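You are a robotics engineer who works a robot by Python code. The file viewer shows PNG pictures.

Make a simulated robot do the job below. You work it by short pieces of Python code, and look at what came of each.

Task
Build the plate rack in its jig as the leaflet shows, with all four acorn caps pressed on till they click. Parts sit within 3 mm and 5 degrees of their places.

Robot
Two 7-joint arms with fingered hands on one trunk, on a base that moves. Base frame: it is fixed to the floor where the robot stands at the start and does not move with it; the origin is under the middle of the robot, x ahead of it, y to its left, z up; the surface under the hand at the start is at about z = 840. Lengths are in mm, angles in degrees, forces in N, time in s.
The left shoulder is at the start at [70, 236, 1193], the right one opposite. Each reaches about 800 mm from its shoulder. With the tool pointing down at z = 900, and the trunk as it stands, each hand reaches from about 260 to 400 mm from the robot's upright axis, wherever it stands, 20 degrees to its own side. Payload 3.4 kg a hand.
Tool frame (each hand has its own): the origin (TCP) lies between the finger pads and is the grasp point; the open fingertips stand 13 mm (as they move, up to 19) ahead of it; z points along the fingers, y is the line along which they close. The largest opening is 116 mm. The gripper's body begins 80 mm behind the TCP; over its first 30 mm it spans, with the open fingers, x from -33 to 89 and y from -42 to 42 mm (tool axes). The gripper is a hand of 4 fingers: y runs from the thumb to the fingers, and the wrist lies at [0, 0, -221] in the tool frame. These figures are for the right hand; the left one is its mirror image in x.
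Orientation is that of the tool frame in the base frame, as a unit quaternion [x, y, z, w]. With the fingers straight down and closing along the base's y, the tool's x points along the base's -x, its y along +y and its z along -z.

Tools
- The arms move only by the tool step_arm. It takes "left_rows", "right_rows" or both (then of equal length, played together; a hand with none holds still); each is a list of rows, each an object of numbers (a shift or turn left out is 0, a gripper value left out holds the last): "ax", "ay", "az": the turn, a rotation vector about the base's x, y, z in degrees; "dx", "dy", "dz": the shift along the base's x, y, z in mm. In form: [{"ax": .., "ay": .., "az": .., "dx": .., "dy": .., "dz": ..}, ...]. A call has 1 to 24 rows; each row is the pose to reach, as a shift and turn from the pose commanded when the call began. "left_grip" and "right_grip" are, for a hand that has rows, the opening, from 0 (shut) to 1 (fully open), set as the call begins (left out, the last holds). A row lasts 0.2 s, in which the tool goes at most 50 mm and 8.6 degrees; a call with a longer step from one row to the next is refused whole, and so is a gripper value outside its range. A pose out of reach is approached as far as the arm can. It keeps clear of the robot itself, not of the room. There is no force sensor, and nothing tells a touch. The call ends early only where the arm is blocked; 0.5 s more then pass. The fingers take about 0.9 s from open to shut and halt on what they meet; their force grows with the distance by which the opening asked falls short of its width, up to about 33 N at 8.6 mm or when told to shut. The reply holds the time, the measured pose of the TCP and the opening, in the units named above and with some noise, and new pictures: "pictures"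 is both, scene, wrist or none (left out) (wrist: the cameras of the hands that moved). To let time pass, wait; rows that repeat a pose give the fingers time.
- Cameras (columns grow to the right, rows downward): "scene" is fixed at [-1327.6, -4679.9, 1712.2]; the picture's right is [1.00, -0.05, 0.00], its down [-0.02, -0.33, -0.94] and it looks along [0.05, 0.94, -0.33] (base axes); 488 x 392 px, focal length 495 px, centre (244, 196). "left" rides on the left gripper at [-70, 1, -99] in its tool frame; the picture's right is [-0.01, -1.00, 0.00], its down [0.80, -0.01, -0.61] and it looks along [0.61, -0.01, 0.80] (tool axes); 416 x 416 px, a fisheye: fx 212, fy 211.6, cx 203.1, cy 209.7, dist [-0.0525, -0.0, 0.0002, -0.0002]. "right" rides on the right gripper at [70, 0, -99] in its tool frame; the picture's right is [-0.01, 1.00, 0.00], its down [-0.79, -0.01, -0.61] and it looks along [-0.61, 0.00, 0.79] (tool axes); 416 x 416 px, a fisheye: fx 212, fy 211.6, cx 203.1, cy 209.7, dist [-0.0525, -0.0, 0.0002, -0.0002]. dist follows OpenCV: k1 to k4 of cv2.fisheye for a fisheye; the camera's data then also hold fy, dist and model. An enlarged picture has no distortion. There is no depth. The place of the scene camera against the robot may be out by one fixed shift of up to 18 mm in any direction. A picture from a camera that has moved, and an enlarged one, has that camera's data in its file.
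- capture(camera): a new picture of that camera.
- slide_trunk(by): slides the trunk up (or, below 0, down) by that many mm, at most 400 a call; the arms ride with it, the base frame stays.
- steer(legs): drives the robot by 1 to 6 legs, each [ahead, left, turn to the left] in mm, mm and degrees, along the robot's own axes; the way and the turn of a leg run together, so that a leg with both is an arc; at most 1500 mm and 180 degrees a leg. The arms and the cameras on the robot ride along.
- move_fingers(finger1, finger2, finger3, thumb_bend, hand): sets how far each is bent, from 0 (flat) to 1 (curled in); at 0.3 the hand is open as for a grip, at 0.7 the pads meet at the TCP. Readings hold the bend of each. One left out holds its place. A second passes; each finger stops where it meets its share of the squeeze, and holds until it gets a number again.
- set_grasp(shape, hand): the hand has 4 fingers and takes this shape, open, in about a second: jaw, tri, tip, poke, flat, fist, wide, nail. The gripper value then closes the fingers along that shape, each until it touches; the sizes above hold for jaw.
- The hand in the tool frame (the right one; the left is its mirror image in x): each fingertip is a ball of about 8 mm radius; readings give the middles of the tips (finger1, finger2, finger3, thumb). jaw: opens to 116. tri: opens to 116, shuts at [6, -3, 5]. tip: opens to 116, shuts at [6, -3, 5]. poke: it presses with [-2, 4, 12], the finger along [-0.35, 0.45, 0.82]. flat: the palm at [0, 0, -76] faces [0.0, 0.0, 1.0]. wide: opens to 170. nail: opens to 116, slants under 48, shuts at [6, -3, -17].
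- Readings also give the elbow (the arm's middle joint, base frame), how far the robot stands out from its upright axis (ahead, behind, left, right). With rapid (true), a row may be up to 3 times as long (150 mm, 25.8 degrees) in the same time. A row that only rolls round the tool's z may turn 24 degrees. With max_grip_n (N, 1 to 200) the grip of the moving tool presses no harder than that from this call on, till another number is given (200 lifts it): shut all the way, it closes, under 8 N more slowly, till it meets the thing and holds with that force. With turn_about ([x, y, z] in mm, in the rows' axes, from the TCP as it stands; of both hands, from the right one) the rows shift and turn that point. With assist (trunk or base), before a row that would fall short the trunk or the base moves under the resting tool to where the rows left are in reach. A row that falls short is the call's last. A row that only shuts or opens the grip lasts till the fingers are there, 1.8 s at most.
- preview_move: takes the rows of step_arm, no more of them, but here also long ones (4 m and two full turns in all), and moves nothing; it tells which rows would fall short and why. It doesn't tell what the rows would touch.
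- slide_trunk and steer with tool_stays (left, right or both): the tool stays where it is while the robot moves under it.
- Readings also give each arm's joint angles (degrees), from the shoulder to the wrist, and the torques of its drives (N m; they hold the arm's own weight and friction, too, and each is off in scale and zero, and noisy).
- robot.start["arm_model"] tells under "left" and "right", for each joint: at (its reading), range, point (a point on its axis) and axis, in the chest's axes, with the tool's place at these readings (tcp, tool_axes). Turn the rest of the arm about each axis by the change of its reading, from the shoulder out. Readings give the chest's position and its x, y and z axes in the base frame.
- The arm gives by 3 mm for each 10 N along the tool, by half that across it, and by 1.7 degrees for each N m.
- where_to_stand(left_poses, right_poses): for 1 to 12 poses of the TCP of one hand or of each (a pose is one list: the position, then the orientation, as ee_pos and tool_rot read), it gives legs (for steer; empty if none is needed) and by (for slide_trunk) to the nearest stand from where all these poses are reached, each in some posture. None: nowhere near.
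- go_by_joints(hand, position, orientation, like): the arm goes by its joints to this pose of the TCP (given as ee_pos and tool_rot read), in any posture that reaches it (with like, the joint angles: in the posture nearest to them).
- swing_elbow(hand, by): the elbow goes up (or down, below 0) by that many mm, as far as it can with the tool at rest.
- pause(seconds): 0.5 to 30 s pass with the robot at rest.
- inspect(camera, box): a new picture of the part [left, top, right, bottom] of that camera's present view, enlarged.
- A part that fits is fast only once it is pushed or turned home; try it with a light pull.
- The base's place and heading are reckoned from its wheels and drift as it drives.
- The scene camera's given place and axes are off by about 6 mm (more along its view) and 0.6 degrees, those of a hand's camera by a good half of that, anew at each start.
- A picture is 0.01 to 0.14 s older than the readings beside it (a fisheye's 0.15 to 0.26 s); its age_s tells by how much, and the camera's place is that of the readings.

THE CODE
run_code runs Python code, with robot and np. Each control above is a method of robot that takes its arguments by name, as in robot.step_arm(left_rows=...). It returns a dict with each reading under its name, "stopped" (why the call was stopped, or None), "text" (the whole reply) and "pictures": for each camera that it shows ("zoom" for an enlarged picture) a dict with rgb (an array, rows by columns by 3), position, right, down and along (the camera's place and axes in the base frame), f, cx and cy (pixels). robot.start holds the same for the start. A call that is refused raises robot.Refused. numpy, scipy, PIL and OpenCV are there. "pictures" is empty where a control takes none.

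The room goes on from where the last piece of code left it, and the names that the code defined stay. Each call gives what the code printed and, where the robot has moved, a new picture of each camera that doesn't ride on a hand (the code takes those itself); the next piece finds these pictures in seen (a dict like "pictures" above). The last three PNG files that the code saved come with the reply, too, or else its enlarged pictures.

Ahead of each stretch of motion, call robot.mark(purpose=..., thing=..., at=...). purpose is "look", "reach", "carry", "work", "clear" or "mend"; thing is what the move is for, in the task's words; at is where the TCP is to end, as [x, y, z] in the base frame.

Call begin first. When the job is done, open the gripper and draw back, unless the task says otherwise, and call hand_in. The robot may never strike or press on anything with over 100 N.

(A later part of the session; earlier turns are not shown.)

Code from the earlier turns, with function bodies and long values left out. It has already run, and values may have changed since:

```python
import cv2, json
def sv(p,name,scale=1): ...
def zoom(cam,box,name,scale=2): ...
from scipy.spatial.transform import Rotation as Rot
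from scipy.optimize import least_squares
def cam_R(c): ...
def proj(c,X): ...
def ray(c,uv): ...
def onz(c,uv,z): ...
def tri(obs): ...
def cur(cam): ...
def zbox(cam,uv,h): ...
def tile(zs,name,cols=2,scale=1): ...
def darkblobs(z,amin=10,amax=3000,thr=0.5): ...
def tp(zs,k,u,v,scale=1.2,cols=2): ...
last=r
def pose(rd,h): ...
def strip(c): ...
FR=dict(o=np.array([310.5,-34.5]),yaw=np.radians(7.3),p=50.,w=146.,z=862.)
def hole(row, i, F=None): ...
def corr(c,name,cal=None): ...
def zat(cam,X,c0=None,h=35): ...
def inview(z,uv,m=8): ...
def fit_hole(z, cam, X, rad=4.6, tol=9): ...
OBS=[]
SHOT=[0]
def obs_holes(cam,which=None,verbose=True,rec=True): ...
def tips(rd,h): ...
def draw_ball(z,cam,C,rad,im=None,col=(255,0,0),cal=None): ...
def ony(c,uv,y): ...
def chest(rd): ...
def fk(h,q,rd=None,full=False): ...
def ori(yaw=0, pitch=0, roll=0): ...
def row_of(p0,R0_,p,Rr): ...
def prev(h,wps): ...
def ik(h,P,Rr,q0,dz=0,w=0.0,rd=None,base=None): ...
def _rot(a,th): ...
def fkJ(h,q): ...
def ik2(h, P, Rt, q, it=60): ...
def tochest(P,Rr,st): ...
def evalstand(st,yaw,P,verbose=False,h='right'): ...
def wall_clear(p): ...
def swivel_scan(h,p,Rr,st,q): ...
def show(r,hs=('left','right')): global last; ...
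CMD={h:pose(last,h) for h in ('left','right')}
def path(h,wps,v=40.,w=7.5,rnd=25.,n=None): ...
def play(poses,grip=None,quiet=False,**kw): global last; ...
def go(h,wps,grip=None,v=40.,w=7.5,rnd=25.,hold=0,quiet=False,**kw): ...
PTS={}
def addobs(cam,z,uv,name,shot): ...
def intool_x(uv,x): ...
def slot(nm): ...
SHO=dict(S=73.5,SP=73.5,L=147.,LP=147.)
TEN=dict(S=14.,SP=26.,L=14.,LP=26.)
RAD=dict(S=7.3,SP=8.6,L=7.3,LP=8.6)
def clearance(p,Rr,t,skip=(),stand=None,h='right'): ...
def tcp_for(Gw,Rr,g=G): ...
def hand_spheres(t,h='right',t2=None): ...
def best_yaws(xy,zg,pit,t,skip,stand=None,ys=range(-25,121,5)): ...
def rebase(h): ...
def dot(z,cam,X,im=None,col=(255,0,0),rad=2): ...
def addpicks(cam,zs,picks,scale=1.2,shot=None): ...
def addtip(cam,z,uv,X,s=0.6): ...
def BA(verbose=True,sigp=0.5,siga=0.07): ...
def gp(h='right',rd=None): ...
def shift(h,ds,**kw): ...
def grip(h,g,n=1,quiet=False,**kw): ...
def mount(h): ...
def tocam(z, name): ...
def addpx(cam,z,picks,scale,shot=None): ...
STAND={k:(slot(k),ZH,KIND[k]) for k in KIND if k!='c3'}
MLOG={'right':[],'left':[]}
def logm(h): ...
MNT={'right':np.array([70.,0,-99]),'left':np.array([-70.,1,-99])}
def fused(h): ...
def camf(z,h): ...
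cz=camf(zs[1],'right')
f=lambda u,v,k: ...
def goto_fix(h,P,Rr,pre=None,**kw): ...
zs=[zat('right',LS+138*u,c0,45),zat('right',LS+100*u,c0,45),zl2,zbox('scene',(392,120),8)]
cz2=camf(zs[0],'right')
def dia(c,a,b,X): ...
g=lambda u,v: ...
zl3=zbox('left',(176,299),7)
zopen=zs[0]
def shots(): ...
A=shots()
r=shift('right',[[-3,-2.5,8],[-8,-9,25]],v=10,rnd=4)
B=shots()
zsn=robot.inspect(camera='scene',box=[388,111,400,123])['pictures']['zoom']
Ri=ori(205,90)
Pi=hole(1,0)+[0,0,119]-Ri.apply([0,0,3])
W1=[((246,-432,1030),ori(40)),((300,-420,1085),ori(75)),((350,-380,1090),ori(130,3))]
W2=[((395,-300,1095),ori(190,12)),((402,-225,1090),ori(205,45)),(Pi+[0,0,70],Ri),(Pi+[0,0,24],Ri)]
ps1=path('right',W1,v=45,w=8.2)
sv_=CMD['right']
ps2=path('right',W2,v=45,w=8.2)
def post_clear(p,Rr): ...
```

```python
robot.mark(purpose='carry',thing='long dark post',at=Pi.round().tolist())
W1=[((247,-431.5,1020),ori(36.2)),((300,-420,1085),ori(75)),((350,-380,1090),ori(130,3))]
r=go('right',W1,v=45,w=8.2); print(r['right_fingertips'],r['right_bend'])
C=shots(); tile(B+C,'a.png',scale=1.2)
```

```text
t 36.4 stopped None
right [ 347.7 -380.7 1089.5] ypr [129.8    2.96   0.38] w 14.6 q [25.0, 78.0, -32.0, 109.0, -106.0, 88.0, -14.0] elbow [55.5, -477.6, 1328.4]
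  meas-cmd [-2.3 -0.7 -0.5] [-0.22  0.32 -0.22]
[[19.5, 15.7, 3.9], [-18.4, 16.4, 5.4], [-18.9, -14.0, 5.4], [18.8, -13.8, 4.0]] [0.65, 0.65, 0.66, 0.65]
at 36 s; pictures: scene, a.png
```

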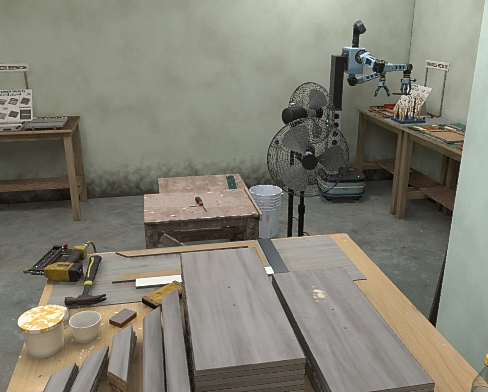

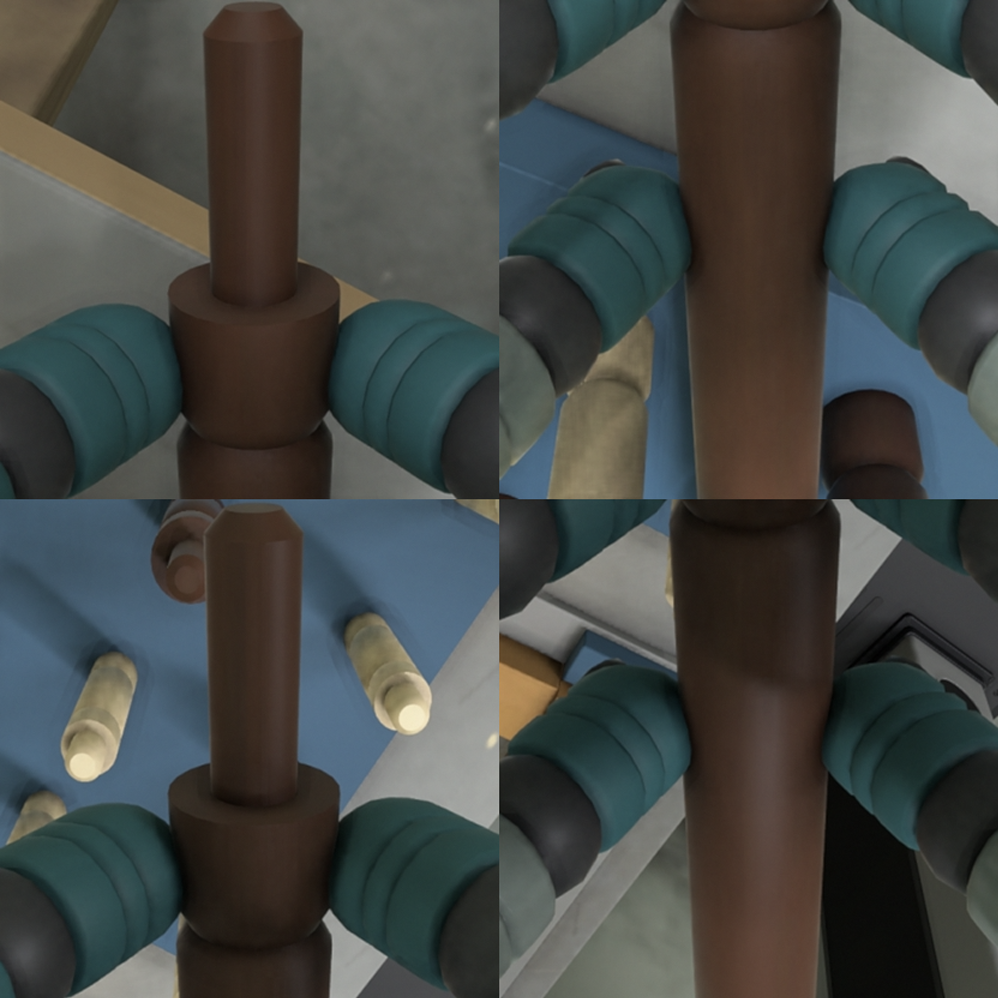

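```python
c0=cur('right'); sv(c0,'b.png',2)
b=obs_holes('right'); sh_h=SHOT[0]
zs=[zat('right',PTS[k],c0,28) for k in ('a3','b2','b3','a4')]
tile([dot(z,'right',np.array([PTS[k] for k in PTS if k!='c3']),rad=1) for z in zs],'a.png',scale=1.2)
print(fused('right'))
```

```text
(array([ 348.26, -382.18, 1089.41]), Rotation.from_matrix(array([[ 0.64, -0.77,  0.03],
                            [-0.77, -0.64, -0.04],
                            [ 0.05,  0.01, -1.  ]])), array([-0.56,  1.48,  0.09]))
at 36 s; pictures: b.png, a.png
```

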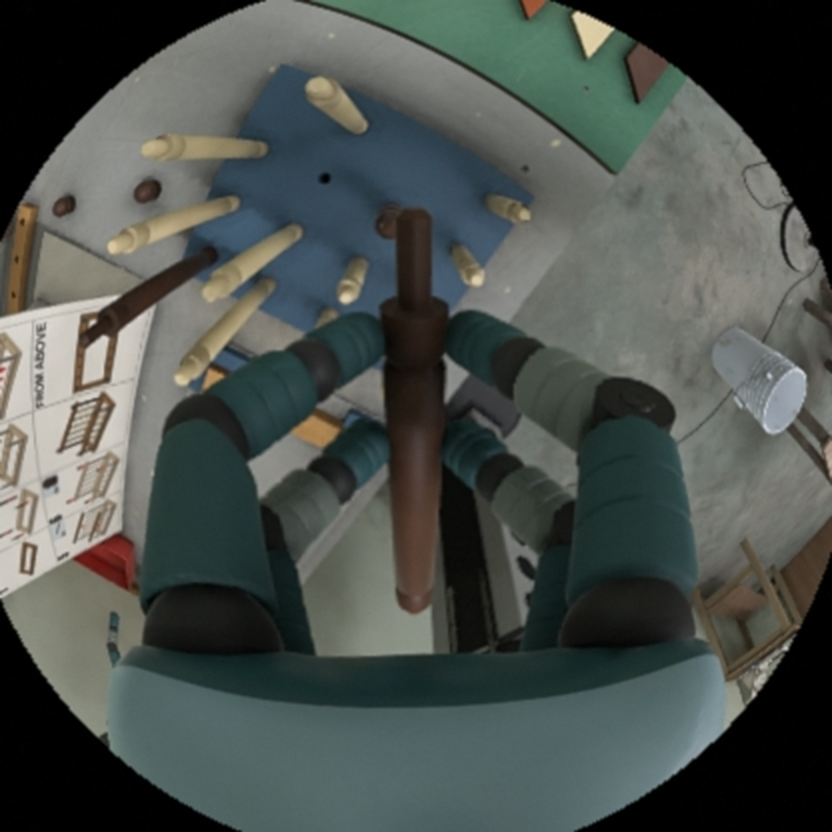

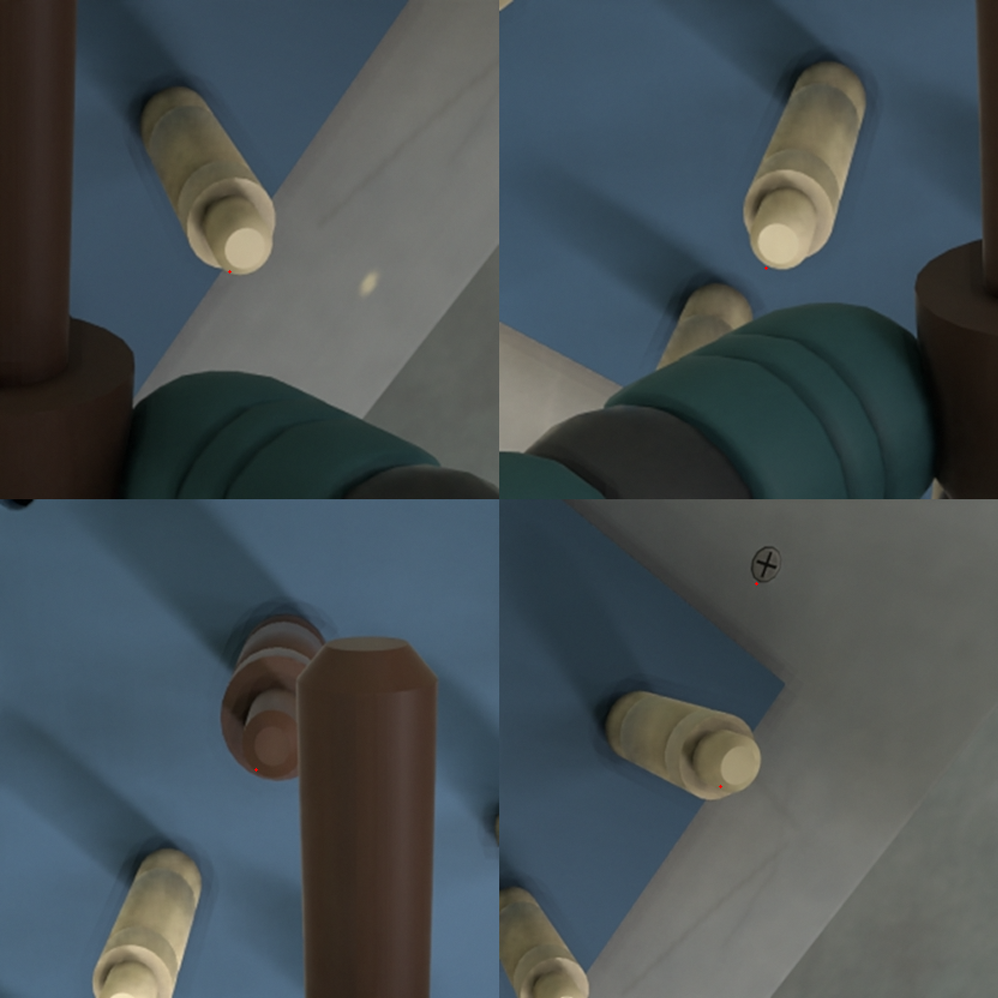

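```python
def addobs(cam,z,uv,name,shot):
    c=strip(z); c['position']=np.array(c['position'])+fused(cam)[2]; OBS.append((cam,shot,c,np.array(uv,float),name))
zs2=[zat('right',PTS[k],c0,28) for k in ('d2','d3')]+[zat('right',np.r_[slot('c3'),863],c0,28),zat('right',np.r_[slot('c4'),1024],c0,28)]
addpicks('right',zs,[('a3',(0,245,246)),('b2',(1,778,243)),('b3',(2,272,745)),('a4',(3,738,767)),('scr',(3,766,564))],shot=sh_h)
res=BA(); print(PTS)
tile([dot(z,'right',np.array([PTS[k] for k in PTS if k!='c3']),rad=1) for z in zs2],'a.png',scale=1.2)
```

```text
left rot [ 0.27 -0.06 -0.34] shift [ 2.44 -1.73  3.66] sd [0.06 0.09 0.08] [0.74 1.   1.01]
right rot [0.1  0.12 0.46] shift [-1.23  0.67  1.28] sd [0.11 0.07 0.08] [0.47 0.96 0.9 ]
frame [317.27 -36.55] yaw 7.50 p 48.04 w 140.14 z 869.01 sd [0.49 0.43 0.   0.06 0.18 1.21] epochs {1: array([ 0.63, -0.34, -0.  ])}
n 115 rms mm 0.23 max 0.64 ('H', 1, 2) shot rms 0.43
{'a3': array([ 315.14, -405.89,  950.48]), 'a4': array([ 321.6 , -454.8 ,  951.53]), 'b2': array([ 368.29, -348.17,  949.43]), 'b3': array([ 374.44, -397.67,  960.97]), 'c3': array([ 434.65, -389.54, 1035.43]), 'd2': array([ 488.42, -332.48, 1023.6 ]), 'd3': array([ 493.91, -381.86, 1024.57]), 'scr': array([ 317.75, -497.99,  845.35])}
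at 36 s; pictures: a.png
```

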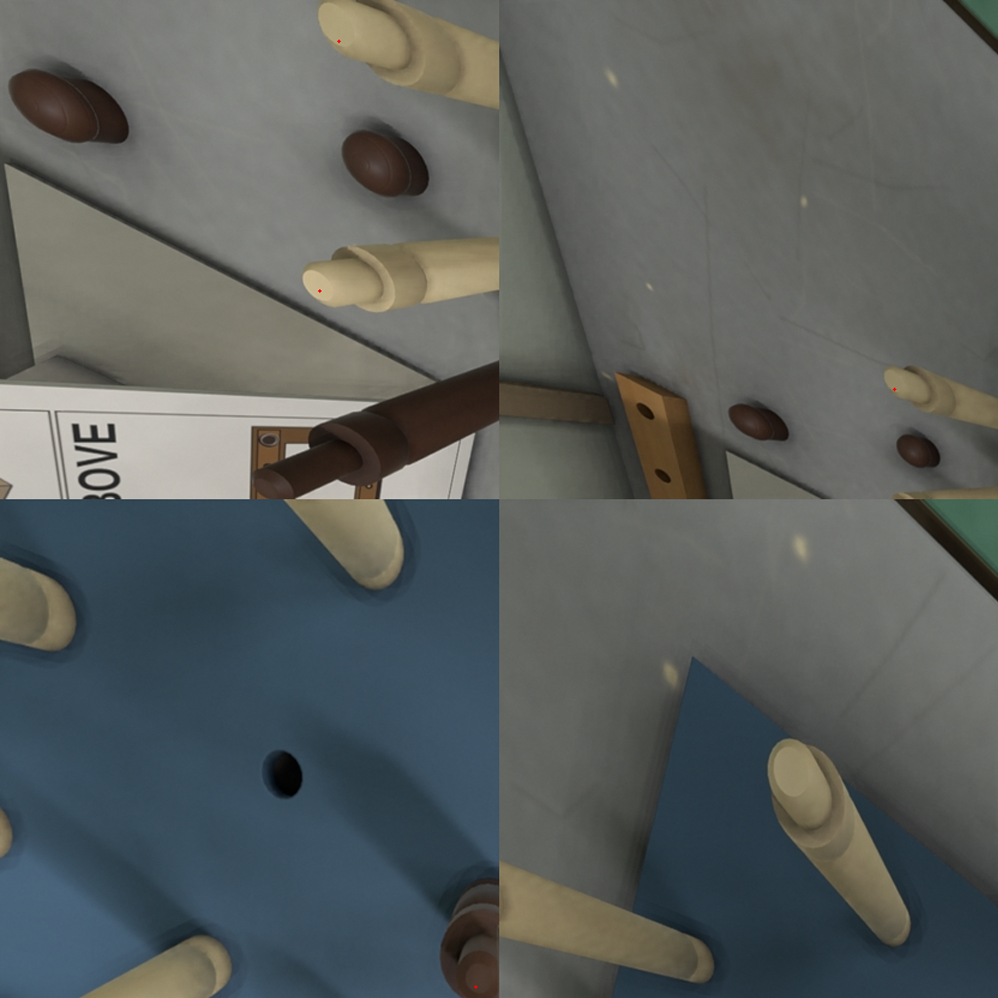

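```python
addpicks('right',zs2,[('d2',(0,318,285)),('d3',(0,340,27))],shot=sh_h); res=BA(False)
print([m[0] for m in MLOG['right']])
Ri=ori(205,90); Pi=hole(1,0)+[0,0,119]-Ri.apply([0,0,3])
W2=[((395,-300,1095),ori(190,12)),((402,-225,1090),ori(205,45)),(Pi+[0,0,70],Ri),(Pi+[0,0,26],Ri)]
r=go('right',W2,v=45,w=8.2); print(r['right_fingertips'],r['right_bend'])
D=shots(); c0=cur('right')
zs=[D[0],zat('right',hole(1,0)+[0,0,12],c0,25),zat('left',hole(1,0)+[0,0,20],None,14),c0]
tile(zs,'a.png',scale=1.2)
zsn=zoom('scene',[376,84,416,120],'b.png')
```

```text
[array([ 70.54,   0.41, -97.9 ]), array([ 71.1 ,   0.09, -98.04]), array([ 72.97,   1.03, -98.65])]
t 41.7 stopped None
right [ 401.9 -171.2 1015. ] ypr [  84.18   89.74 -121.05] w 14.8 q [-19.0, 37.0, -23.0, 98.0, -154.0, -24.0, -90.0] elbow [-47.9, -367.3, 1160.3]
  meas-cmd [-0.94  0.39  1.02] [ 0.25 -0.03  0.22]
[[19.5, 15.7, 3.9], [-18.8, 15.7, 4.7], [-18.9, -14.0, 5.4], [18.8, -13.8, 4.0]] [0.65, 0.65, 0.66, 0.65]
at 42 s; pictures: scene, a.png, b.png
```

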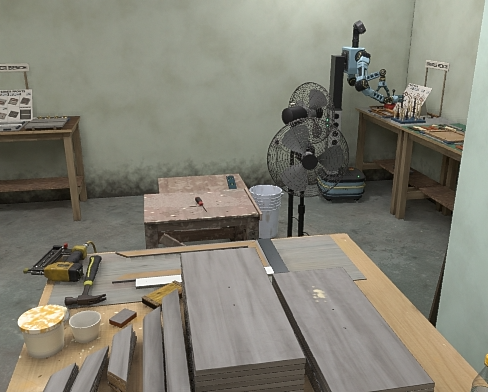

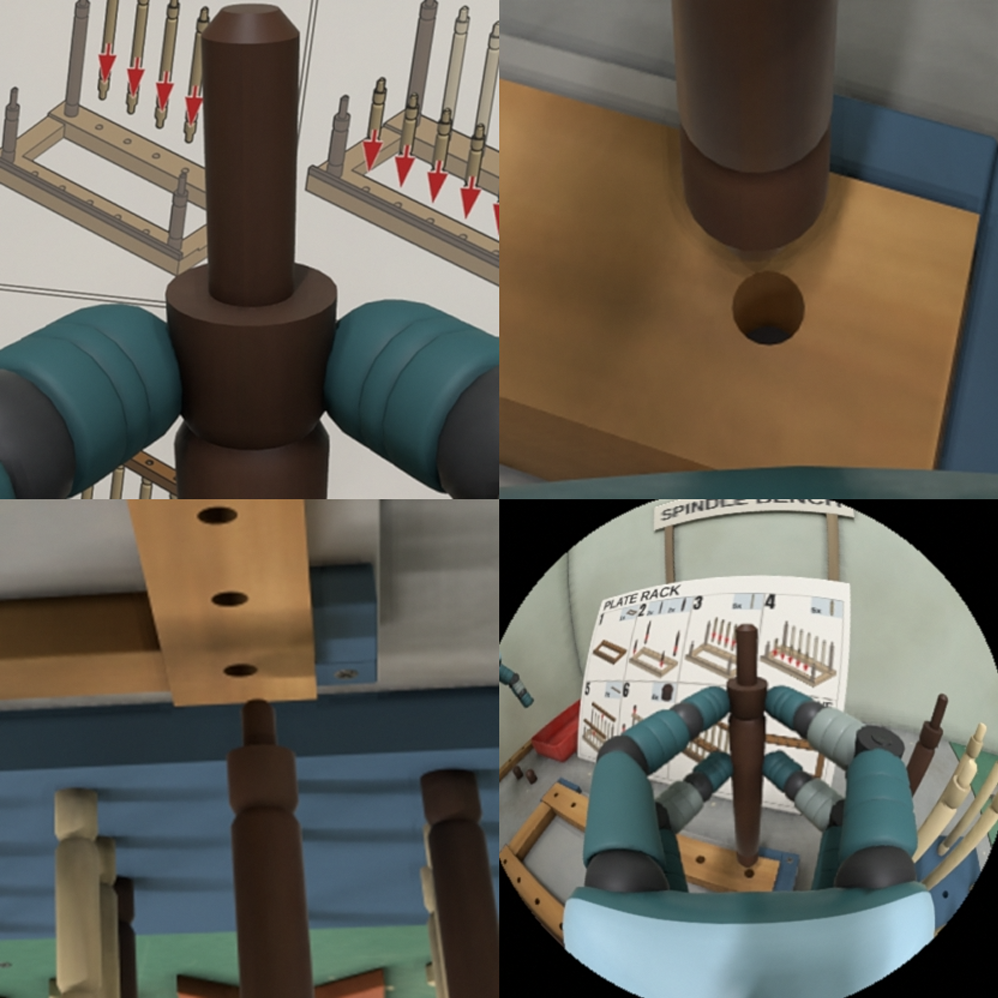

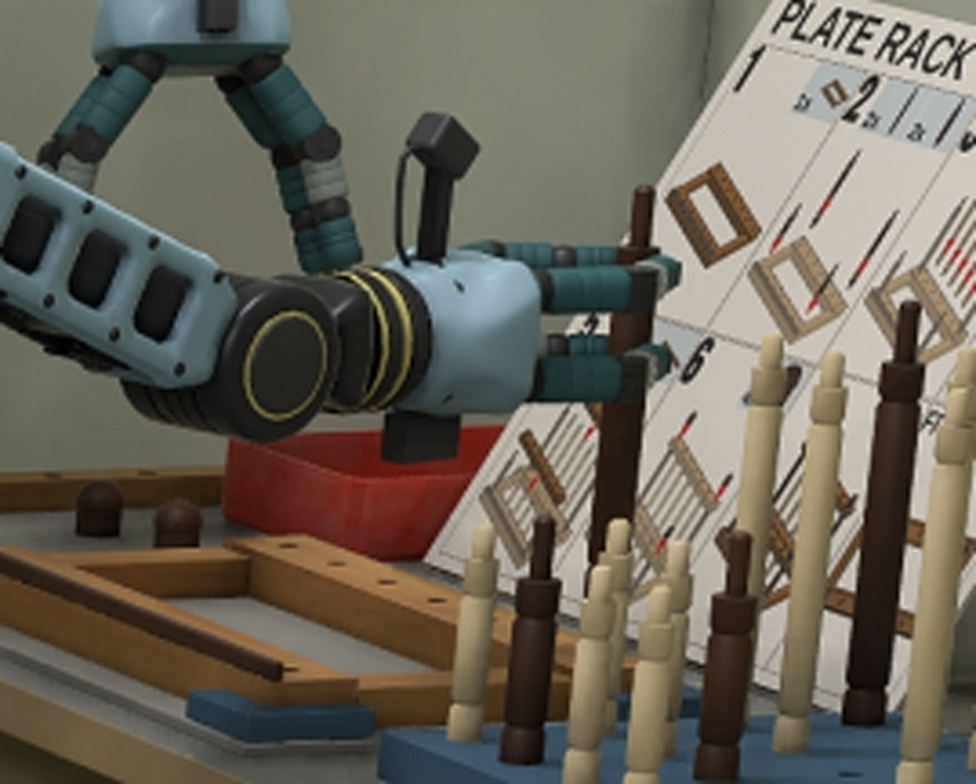

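```python
from scipy.ndimage import gaussian_filter1d, map_coordinates
def sample(z,zc,P):
    uv=proj(zc,P); im=z['rgb'].astype(np.float32); ok=(uv[...,0]>1)&(uv[...,1]>1)&(uv[...,0]<im.shape[1]-2)&(uv[...,1]<im.shape[0]-2)
    return cv2.remap(im,uv[...,0].astype(np.float32),uv[...,1].astype(np.float32),cv2.INTER_CUBIC),ok
def axis_rays(z,zc,B,a,hs,rr,search=6.,minq=3.0):
    """rays through the axis of a turned part: B point, a direction, hs heights, rr (rmin,rmax)"""
    out=[]; s=np.arange(-18,18.01,0.1); C=np.asarray(zc['position'])
    for h in hs:
        X=B+a*h; n=np.cross(a,X-C); n/=np.linalg.norm(n)
        P=X+s[None,:,None]*n+np.linspace(-0.8,0.8,5)[:,None,None]*a
        col,ok=sample(z,zc,P)
        if not ok[:,60:-60].all(): continue
        col=np.log(col.mean(0).clip(0)+12); px=np.linalg.norm(proj(zc,X+n)-proj(zc,X))
        gr=np.linalg.norm(gaussian_filter1d(col,max(1.5,8/px),axis=0,order=1),axis=1)*ok.all(0)*max(1.5,8/px)*25
        best=(0,0,0)
        I=np.arange(len(s)); 
        for w in range(int(rr[0]*20),int(rr[1]*20)+1):
            i=I[:-w]; c=(s[i]+s[i+w])/2; q=np.sqrt(gr[i]*gr[i+w])*(np.abs(c)<search); k=q.argmax()
            if q[k]>best[0]: best=(q[k],k,k+w)
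        if best[0]<minq*0.3: continue
        c=(s[best[1]]+s[best[2]])/2; out.append((h,c,(s[best[2]]-s[best[1]])/2,best[0],X+c*n,n))
    return out
def fit_axis(views,B,a=np.array([0,0,1.]),prior=None,verbose=False):
    """views: [(z,zc,hs,rr)] -> B (at the same height), a"""
    B=np.array(B,float); a=np.array(a,float)
    for search in (7,2.0):
        rows=[]
        for z,zc,hs,rr in views:
            o=axis_rays(z,zc,B,a,hs,rr,search); rows+=o
            if verbose and search<3: print('  ',' '.join('%d:%.1f/%.1f'%(x[0],x[1],x[2]) for x in o))
        Hh=np.array([x[0] for x in rows]); Cc=np.array([x[1] for x in rows]); N=np.array([x[5] for x in rows])
        def f(x):
            e=(N[:,:2]@x[:2]+Hh*(N[:,:2]@x[2:])/100-Cc)/0.15
            pr=np.r_[x[:2]/30,x[2:]/20]
            if prior: pr=np.r_[pr,prior(B+[x[0],x[1],0],a+[x[2]/100,x[3]/100,0])]
            return np.r_[e,pr]
        x=least_squares(f,np.zeros(4),loss='soft_l1').x; x=least_squares(f,x,loss='cauchy').x
        B=B+[x[0],x[1],0]; a=a+[x[2]/100,x[3]/100,0]; a/=np.linalg.norm(a)
    return B,a,int((np.abs(f(x)[:len(rows)])<2.5).sum()),len(rows)
def local_cam(cam,keys,verbose=True):
    """offset of the camera that makes the seen holes fall on their model places"""
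    c0=cur(cam); ds=[]
    for k in keys:
        X=hole(*k); z=zat(cam,X,c0,25)
        if not inview(z,proj(corr(z,cam),X),15): continue
        f_=fit_hole(z,cam,X)
        if f_ is not None: ds.append(X-f_[1])
    if verbose: print(cam,'hole offsets',[d[:2] for d in ds])
    return np.mean(ds,0) if ds else fused(cam)[2]
def camd(z,cam,d):
    c=corr(z,cam); c['position']=c['position']+d; return c
o=obs_holes('right',verbose=False); print(len(o)); res=BA()
H=hole(1,0); dR=local_cam('right',[(1,0),(1,1)]); dL=local_cam('left',[(1,0),(1,1)])
zR1=zat('right',H+[0,0,50],None,30); zR2=zat('right',H+[0,0,130],None,45); zL1=zat('left',H+[0,0,50],None,14); zL2=zat('left',H+[0,0,105],None,14)
V=[(zR1,camd(zR1,'right',dR),[3,5,7,9,20,30,40,50,60,70],(7.5,9.5)),(zR2,camd(zR2,'right',dR),[80,85,115,120,125],(7.5,9.5)),(zL1,camd(zL1,'left',dL),[3,5,7,9,20,30,40,50],(7.5,9.5)),(zL2,camd(zL2,'left',dL),[60,65,70,75,80,85],(7.5,9.5))]
B,a,ni,nn=fit_axis(V,H+[3,0,25],verbose=True); print(B-H,np.degrees(a[:2]),ni,nn)
tile([dot(v[0],cam,np.array([B+a*h for h in (-14,0,13,50,100,134,147)])-d,rad=1) for v,cam,d in zip(V,('right','right','left','left'),(dR,dR,dL,dL))],'a.png',scale=1.2)
```

```text
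6
left rot [ 0.28 -0.12 -0.26] shift [ 3.38 -2.18  4.53] sd [0.06 0.08 0.07] [0.62 0.7  0.65]
right rot [0.16 0.14 0.52] shift [-2.   -0.48  2.73] sd [0.08 0.05 0.07] [0.34 0.5  0.54]
frame [317.49 -37.27] yaw 7.40 p 48.06 w 140.18 z 867.93 sd [0.41 0.37 0.   0.06 0.18 0.62] epochs {1: array([ 0.22, -0.26, -0.  ])}
n 123 rms mm 0.25 max 0.68 ('H', 1, 2) shot rms 0.45
right hole offsets [array([0.39, 0.98]), array([0.32, 0.81])]
left hole offsets [array([-1.76,  1.64]), array([-1.57,  1.25])]
   3:-0.0/9.0 5:-1.2/7.8 7:0.8/8.2 9:0.1/8.1 20:0.7/8.4 30:0.0/9.0 40:0.0/9.0 50:0.1/9.0 60:0.0/8.9
   80:0.0/8.9 85:0.0/8.9 115:-0.0/9.0 120:-0.0/8.9 125:0.4/9.4
   3:0.0/8.7 5:0.0/8.7 7:-0.0/8.7 9:0.0/8.6 20:-0.0/8.6 30:0.0/8.7 40:-0.0/8.7 50:0.1/8.8
   60:0.0/8.7 65:0.0/8.7 70:0.0/8.8 75:0.1/8.8 80:-0.0/8.6 85:0.0/8.8
[ 3.24  3.09 25.  ] [-0.73 -0.52] 24 28
at 42 s; pictures: a.png
```

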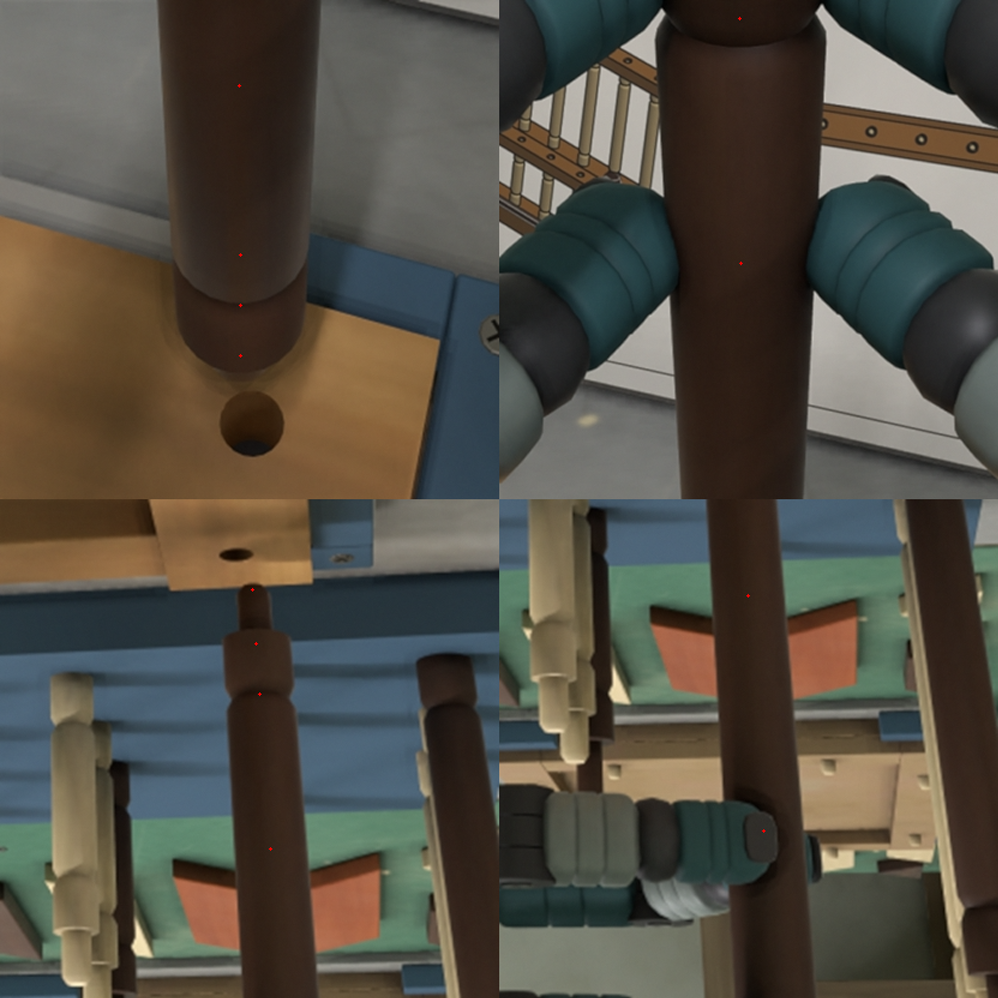

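```python
def align(h,B,a,Bt,**kw):
    """move so that the part's point B goes to Bt and its axis a stands upright"""
    p,Rr=CMD[h]; pf=fused(h)[0]; Rc=Rot.from_rotvec(np.cross(a,[0,0,1.]))
    return go(h,[(p+(np.asarray(Bt)+Rc.apply(pf-B)-pf),Rc*Rr)],**kw)
r=align('right',B,a,H+[0,0,16.5],v=6)
def meas2(H,hz):
    global V,dR,dL
    dR=local_cam('right',[(1,1),(1,2)],False); dL=local_cam('left',[(1,0),(1,1)],False)
    zR1=zat('right',H+[0,0,45],None,30); zR2=zat('right',H+[0,0,125],None,45); zL1=zat('left',H+[0,0,45],None,14); zL2=zat('left',H+[0,0,100],None,14)
    V=[(zR1,camd(zR1,'right',dR),[3,5,7,9,20,30,40,50,60,70],(7.5,9.5)),(zR2,camd(zR2,'right',dR),[80,85,115,120,125],(7.5,9.5)),(zL1,camd(zL1,'left',dL),[3,5,7,9,20,30,40,50],(7.5,9.5)),(zL2,camd(zL2,'left',dL),[60,65,70,75,80,85],(7.5,9.5))]
    B,a,ni,nn=fit_axis(V,H+[0,0,hz]); print('offset',B-H,'tilt',np.degrees(a[:2]),ni,nn)
    tile([dot(v[0],cam,np.array([B+a*h for h in (-14,0,13,50,100,134,147)])-d,rad=1) for v,cam,d in zip(V,('right','right','left','left'),(dR,dR,dL,dL))],'a.png',scale=1.2)
    return B,a
B,a=meas2(H,16.5); print(last['right_joint torques'])
```

```text
t 42.6 stopped None
right [ 400.1 -174.6 1005.6] ypr [-140.85   89.28   13.98] w 14.8 q [-18.0, 38.0, -25.0, 97.0, -150.0, -25.0, -93.0] elbow [-45.7, -373.2, 1164.0]
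  meas-cmd [-1.05 -1.02  0.02] [ 0.06 -0.16  0.16]
offset [ 0.95 -1.17 16.5 ] tilt [-0.05  0.26] 25 28
[3.84, 4.27, 2.98, 4.2, 0.07, -0.93, 0.02]
at 43 s; pictures: scene, a.png
```

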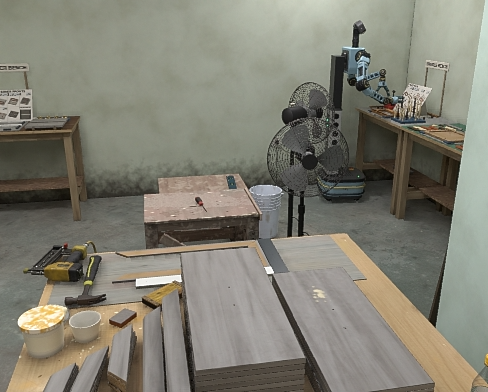

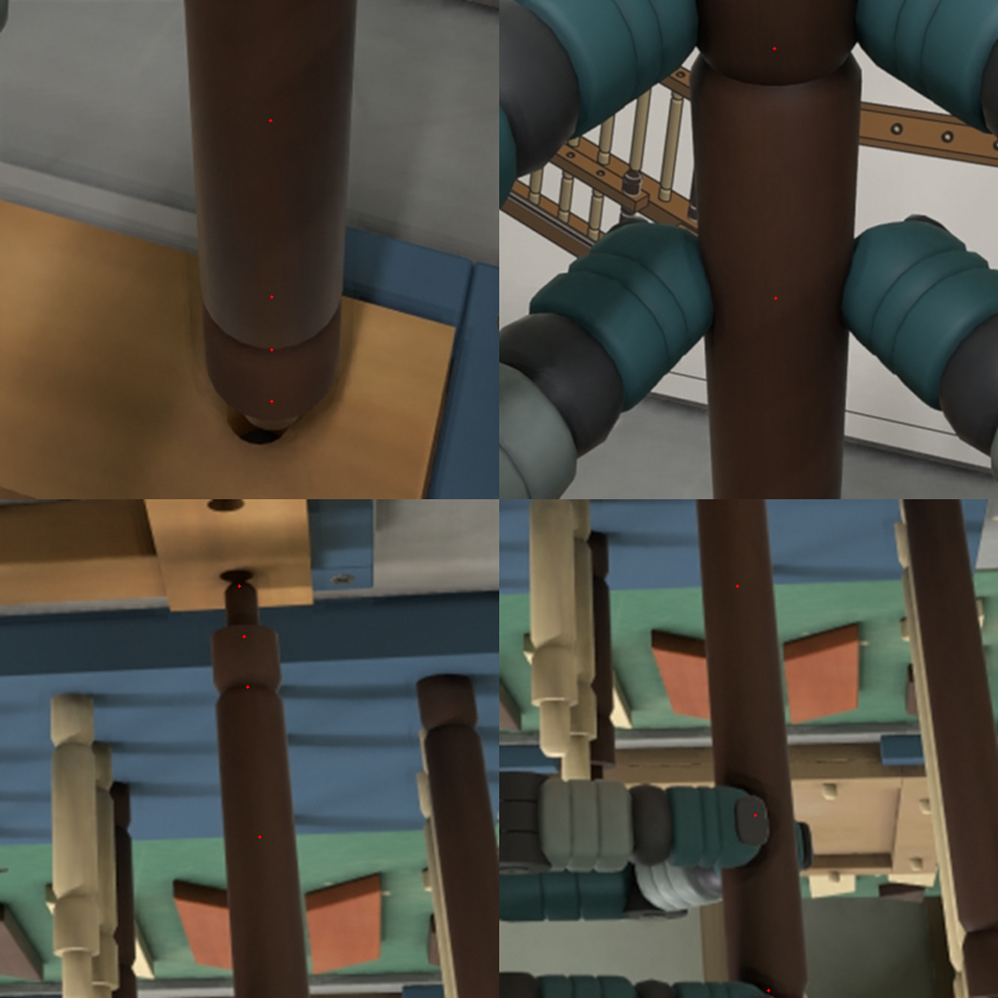

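```python
robot.mark(purpose='work',thing='long dark post into the back right hole',at=(CMD['right'][0]+[-1,1,-17]).round().tolist())
r=shift('right',[[-0.9,1.1,-1.0],[-0.9,1.1,-10]],v=3,rnd=0.5); print(r['right_joint torques'],r['right_fingertips'])
B,a=meas2(H,6.5)
```

```text
t 44.4 stopped None
right [ 399.5 -173.5  994.7] ypr [-140.89   89.09   14.02] w 0.0 q [-15.0, 40.0, -30.0, 94.0, -143.0, -28.0, -98.0] elbow [-31.9, -378.8, 1166.9]
  meas-cmd [-0.75 -1.02 -0.88] [-0.05 -0.02  0.08]
[3.51, 3.75, 3.33, 4.26, 0.0, -0.83, 0.04] [[18.1, 7.3, 5.2], [-18.8, 8.2, 5.3], [-19.2, -6.3, 4.7], [20.1, -6.5, 5.4]]
offset [  6.98 -20.05   6.5 ] tilt [-2.04 13.15] 6 10
at 45 s; pictures: scene, a.png
```

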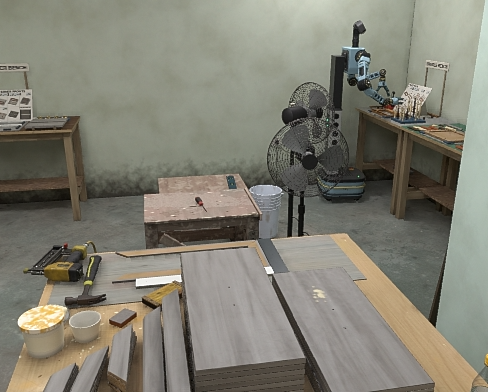

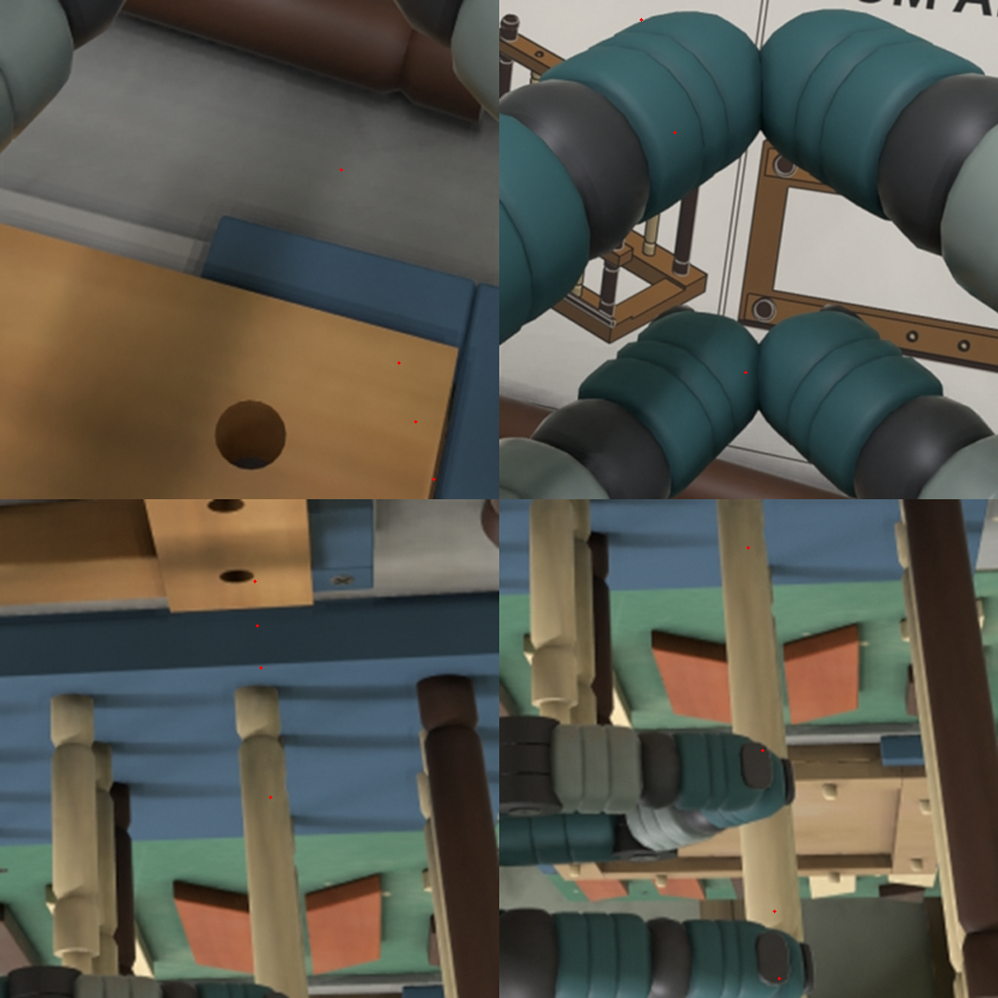

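```python
c0=cur('right'); sv(c0,'a.png',2); cL=cur('left'); 
zs=[zat('right',[480,-170,855],c0,40),zat('right',[465,-60,855],c0,40),zat('left',[470,-120,855],cL,30),cL]
tile(zs,'b.png',scale=1.2)
o=obs_holes('left',rec=False,which=[(0,0),(0,6),(1,0),(1,6)])
```

```text
left 0 0 f 1218.9 [ 267.48 -190.82  867.93] d [ 0.92 -1.55] dia 8.8
left 0 6 f 1198.2 [230.86  96.94 867.93] d [1.45 0.26] dia 9.1
left 1 0 f 1237.9 [ 407.08 -173.48  867.93] d [ 1.51 -2.27] dia 8.8
left 1 6 f 1426.6 [370.   114.53 867.93] d [ 1.57 -0.2 ] dia 9.2
at 45 s; pictures: a.png, b.png
```

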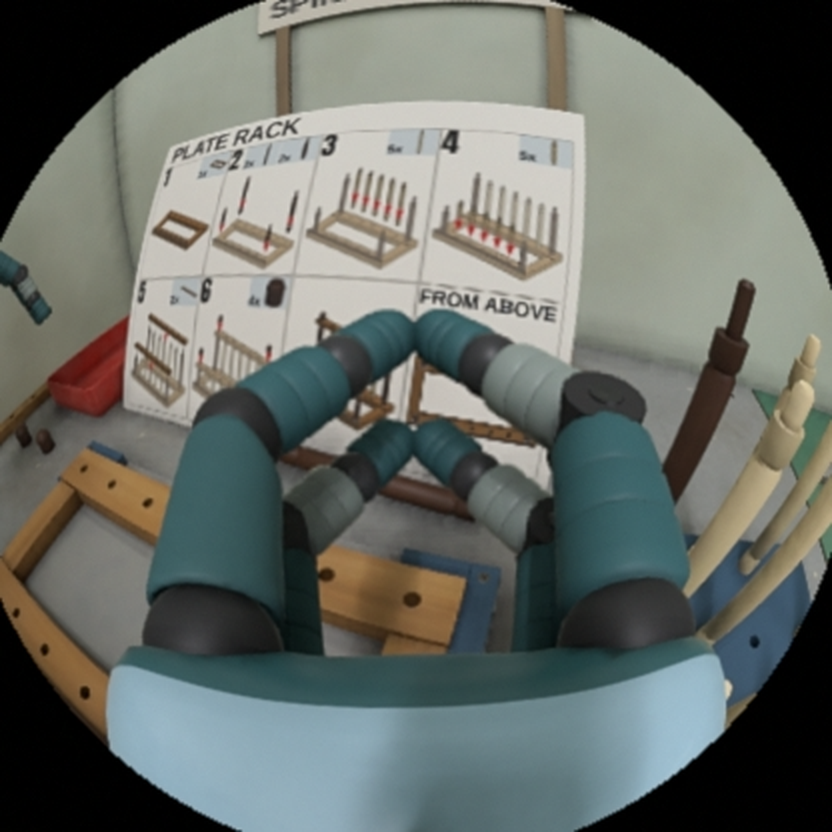

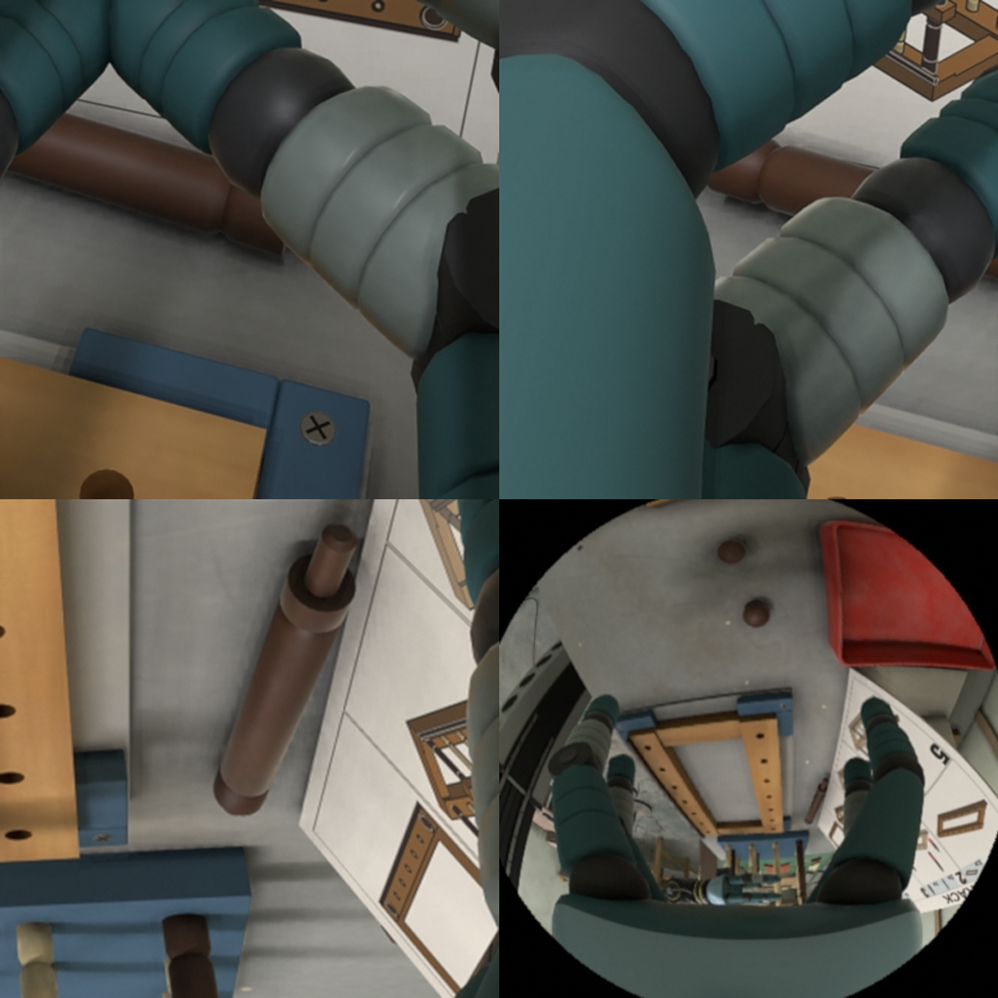

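```python
print(PTS); print([m[0] for m in MLOG['right']], [m[0] for m in MLOG['left']])
Rm_=Rot.concatenate([m[1] for m in MLOG['right']]).mean(); print(Rm_.as_matrix().T)
MR={'right':Rm_,'left':Rot.concatenate([m[1] for m in MLOG['left']]).mean()}
def toolcam(z,h='right'):
    """the picture's camera in the tool frame, calibrated"""
    c=dict(z); c['right'],c['down'],c['along']=MR[h].as_matrix().T; c['position']=MNT[h].copy(); return corr(c,h)
def virt(h='right'): return toolcam(dict(f=1500.,cx=250.,cy=380+0.19*1500),h)
vc=virt()
def circ(c,l,r_,dia_):
    a,b=ray(c,np.array(l,float)),ray(c,np.array(r_,float)); d=(a+b)/np.linalg.norm(a+b); return c['position']+d*dia_/np.linalg.norm(a-b)
for nm,l,r_ in (('pre',(148,275),(384,272)),('closed',(154,287),(390,284)),('lifted',(155,279),(394,276))):
    print(nm,[circ(vc,l,r_,d_) for d_ in (17.5,17.8)])
print('tips pre: gap centre at 22.4 / 23.1',circ(vc,(114,378),(427,362),22.4),circ(vc,(114,378),(427,362),23.1))
g=lambda u,v:(np.array([u,v])+.5)/1.2-.5
tc=toolcam(zopen); print('open2 tips',circ(tc,g(91.5,275),g(396.5,268),31.2),'collar',[circ(tc,g(152.5,173),g(329.5,173),d_) for d_ in (17.5,17.8)])
tc=toolcam(C[0]); print('held collar',[circ(tc,g(169,292),g(340,292),d_) for d_ in (17.5,17.8)])
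print('axis dir in tool (pitch -25):',ori(0,-25).inv().apply([0,0,1]))
```

```text
{'a3': array([ 315.42, -406.29,  948.53]), 'a4': array([ 321.86, -455.22,  949.67]), 'b2': array([ 368.62, -348.73,  947.87]), 'b3': array([ 374.76, -398.11,  959.07]), 'c3': array([ 434.7 , -390.13, 1033.96]), 'd2': array([ 488.35, -333.09, 1022.1 ]), 'd3': array([ 493.88, -382.48, 1022.92]), 'scr': array([ 317.86, -498.57,  843.12])}
[array([ 70.54,   0.41, -97.9 ]), array([ 71.1 ,   0.09, -98.04]), array([ 72.97,   1.03, -98.65]), array([ 69.83,   0.68, -99.66]), array([ 69.78,   1.47, -99.25])] [array([ -69.1 ,    0.44, -100.96])]
[[-0.01  1.    0.  ]
 [-0.79 -0.01 -0.61]
 [-0.61 -0.01  0.79]]
pre [array([24.38, -0.72,  9.88]), array([23.62, -0.7 , 11.7 ])]
closed [array([23.66, -0.29,  9.34]), array([22.89, -0.27, 11.15])]
lifted [array([24.69, -0.12,  8.37]), array([23.93, -0.09, 10.17])]
tips pre: gap centre at 22.4 / 23.1 [20.35 -0.58  2.1 ] [18.84 -0.53  5.18]
open2 tips [18.82 -0.92  5.02] collar [array([28.58, -1.08,  6.92]), array([27.89, -1.06,  8.7 ])]
held collar [array([28.28,  0.29,  3.7 ]), array([27.59,  0.33,  5.42])]
axis dir in tool (pitch -25): [-0.42  0.   -0.91]
at 45 s; pictures: none, as the robot has not moved
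```

```python
dL=local_cam('left',[(1,0),(1,3),(1,6)]); dR=local_cam('right',[(1,0),(1,1)])
f=lambda u,v,k: (np.array([u,v])+.5)/1.2-.5-[416*(k%2),416*(k//2)]
cl=camd(zs[2],'left',dL); c0_=camd(zs[0],'right',dR); c1_=camd(zs[1],'right',dR)
ZT_=843.5
print('top tip',onz(cl,f(339,540,2),ZT_+8.8),'shoulder',onz(cl,f(322,582,2),ZT_+8.8),'low end',onz(cl,f(238,795,2),ZT_+8.8))
print('right: lower groove',onz(c0_,f(232,200,0),ZT_+8.8),'body',onz(c0_,f(100,158,0),ZT_+8.8),'upper groove',onz(c1_,f(772,175,1),ZT_+8.8))
print('leaflet foot',onz(cl,f(300,822,2),ZT_+1),onz(cl,f(377,500,2),ZT_+1), onz(camd(cL,'left',dL),f(850,668,3),ZT_+1))
print('jig plate edge',onz(cl,f(129,520,2),ZT_+3),onz(cl,f(131,750,2),ZT_+3),'frame edge',onz(cl,f(56,500,2),FR['z']),onz(cl,f(79,857,2),FR['z']),'block',onz(cl,f(125,765,2),ZT_+14))
zl4=zat('left',[480,-110,852],cL,20); sv(zl4,'a.png',2)
```

```text
left hole offsets [array([-1.41,  2.09]), array([-1.53,  1.14]), array([-1.64,  0.33])]
right hole offsets [array([0.28, 0.73])]
top tip [478.97  -9.33 852.3 ] shoulder [479.54 -30.99 852.3 ] low end [ 484.12 -177.85  852.3 ]
right: lower groove [ 489.5  -166.07  852.3 ] body [ 488.87 -132.64  852.3 ] upper groove [484.28 -44.99 852.3 ]
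leaflet foot [ 517.13 -223.06  844.5 ] [488.84  -2.39 844.5 ] [462.31 196.15 844.5 ]
jig plate edge [424.6   -7.56 846.5 ] [ 444.16 -152.61  846.5 ] frame edge [399.42  35.17 867.93] [ 428.66 -194.01  867.93] block [ 439.12 -139.52  857.5 ]
at 45 s; pictures: a.png
```

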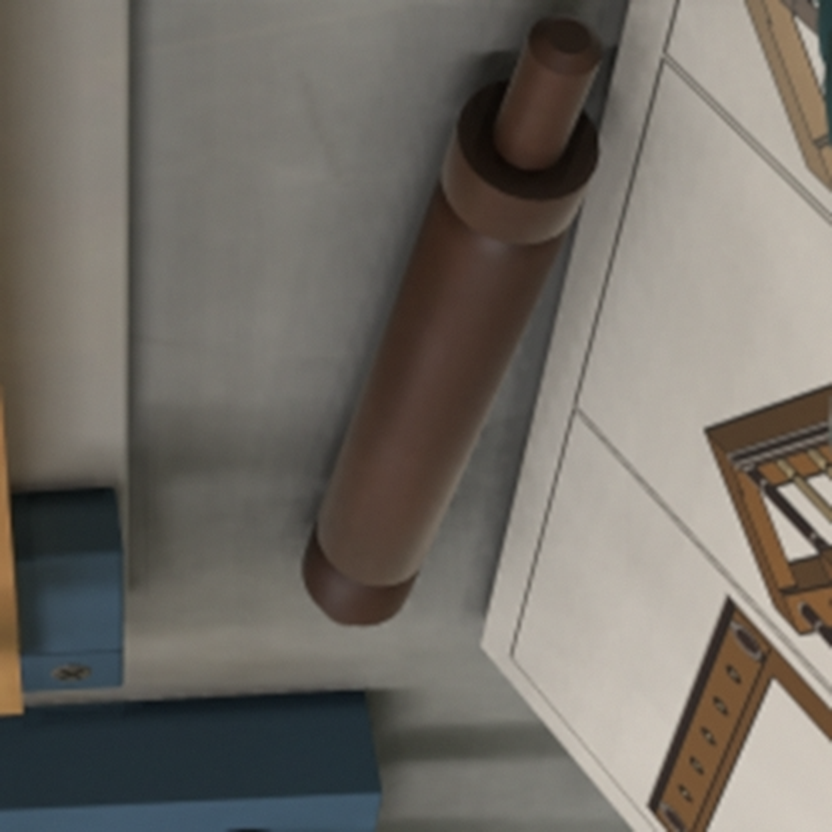

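```python
def leaf_clear(p,Rr,t,h='right'):
    S=hand_spheres(t,h); W=p+Rr.apply(S[:,:3]); n=np.array([-np.sin(np.radians(60.3))*0.9916,-np.sin(np.radians(60.3))*0.129,np.cos(np.radians(60.3))])
    d=(W-[488.5,0,844])@n-S[:,3]; return round(float(d.min()),1)
def tiltw(Rr,ax,deg): return Rot.from_rotvec(np.radians(deg)*np.array(ax,float)/np.linalg.norm(ax))*Rr
Rd=ori(272); Rt=tiltw(Rd,[-0.035,1,0],-8); print(Rt.apply([0,0,1]))
W=[((420,-160,1010),ori(225,55)),((455,-120,985),ori(260,15)),((474,-100,905),Rt)]
ps=path('right',W,v=40,w=8); print(len(ps),[leaf_clear(*a,21) for a in ps],min(clearance(*a,21) for a in ps))
print(prev('right',ps+[((465,-100,857),Rd)]))
robot.mark(purpose='mend',thing='fallen long post',at=[465,-100,857])
r=play({'right':ps},{'right':0.22})
c0=cur('right'); zs=[c0,zat('right',[481,-35,852],c0,40),zat('right',[484,-100,852],c0,40),zat('right',[486,-170,852],c0,40)]
tile(zs,'a.png',scale=1.2); print(r['right_fingertips'])
```

```text
[ 0.14  0.   -0.99]
16 [142.8, 141.4, 139.8, 138.2, 136.6, 132.7, 124.3, 115.8, 107.6, 99.5, 91.7, 83.4, 66.4, 45.7, 31.7, 24.8] (43.2, 'c1')
every row is in reach
right fingertips at the last pose, as now bent (base frame): [[472.0, -80.0, 852.0], [473.0, -118.0, 852.0], [460.0, -119.0, 852.0], [459.0, -81.0, 852.0]]
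t 48.5 stopped None
right [472.8 -98.3 904.9] ypr [-87.81  -0.07   8.03] w 26.2 q [66.0, 21.0, -101.0, 63.0, -110.0, 57.0, -131.0] elbow [239.8, -283.0, 1270.2]
  meas-cmd [-1.2  1.7 -0.1] [-0.07 -0.03  0.19]
[[18.7, 20.4, 4.4], [-18.4, 21.2, 5.5], [-18.9, -20.7, 4.9], [19.1, -20.4, 5.1]]
at 49 s; pictures: scene, a.png
```

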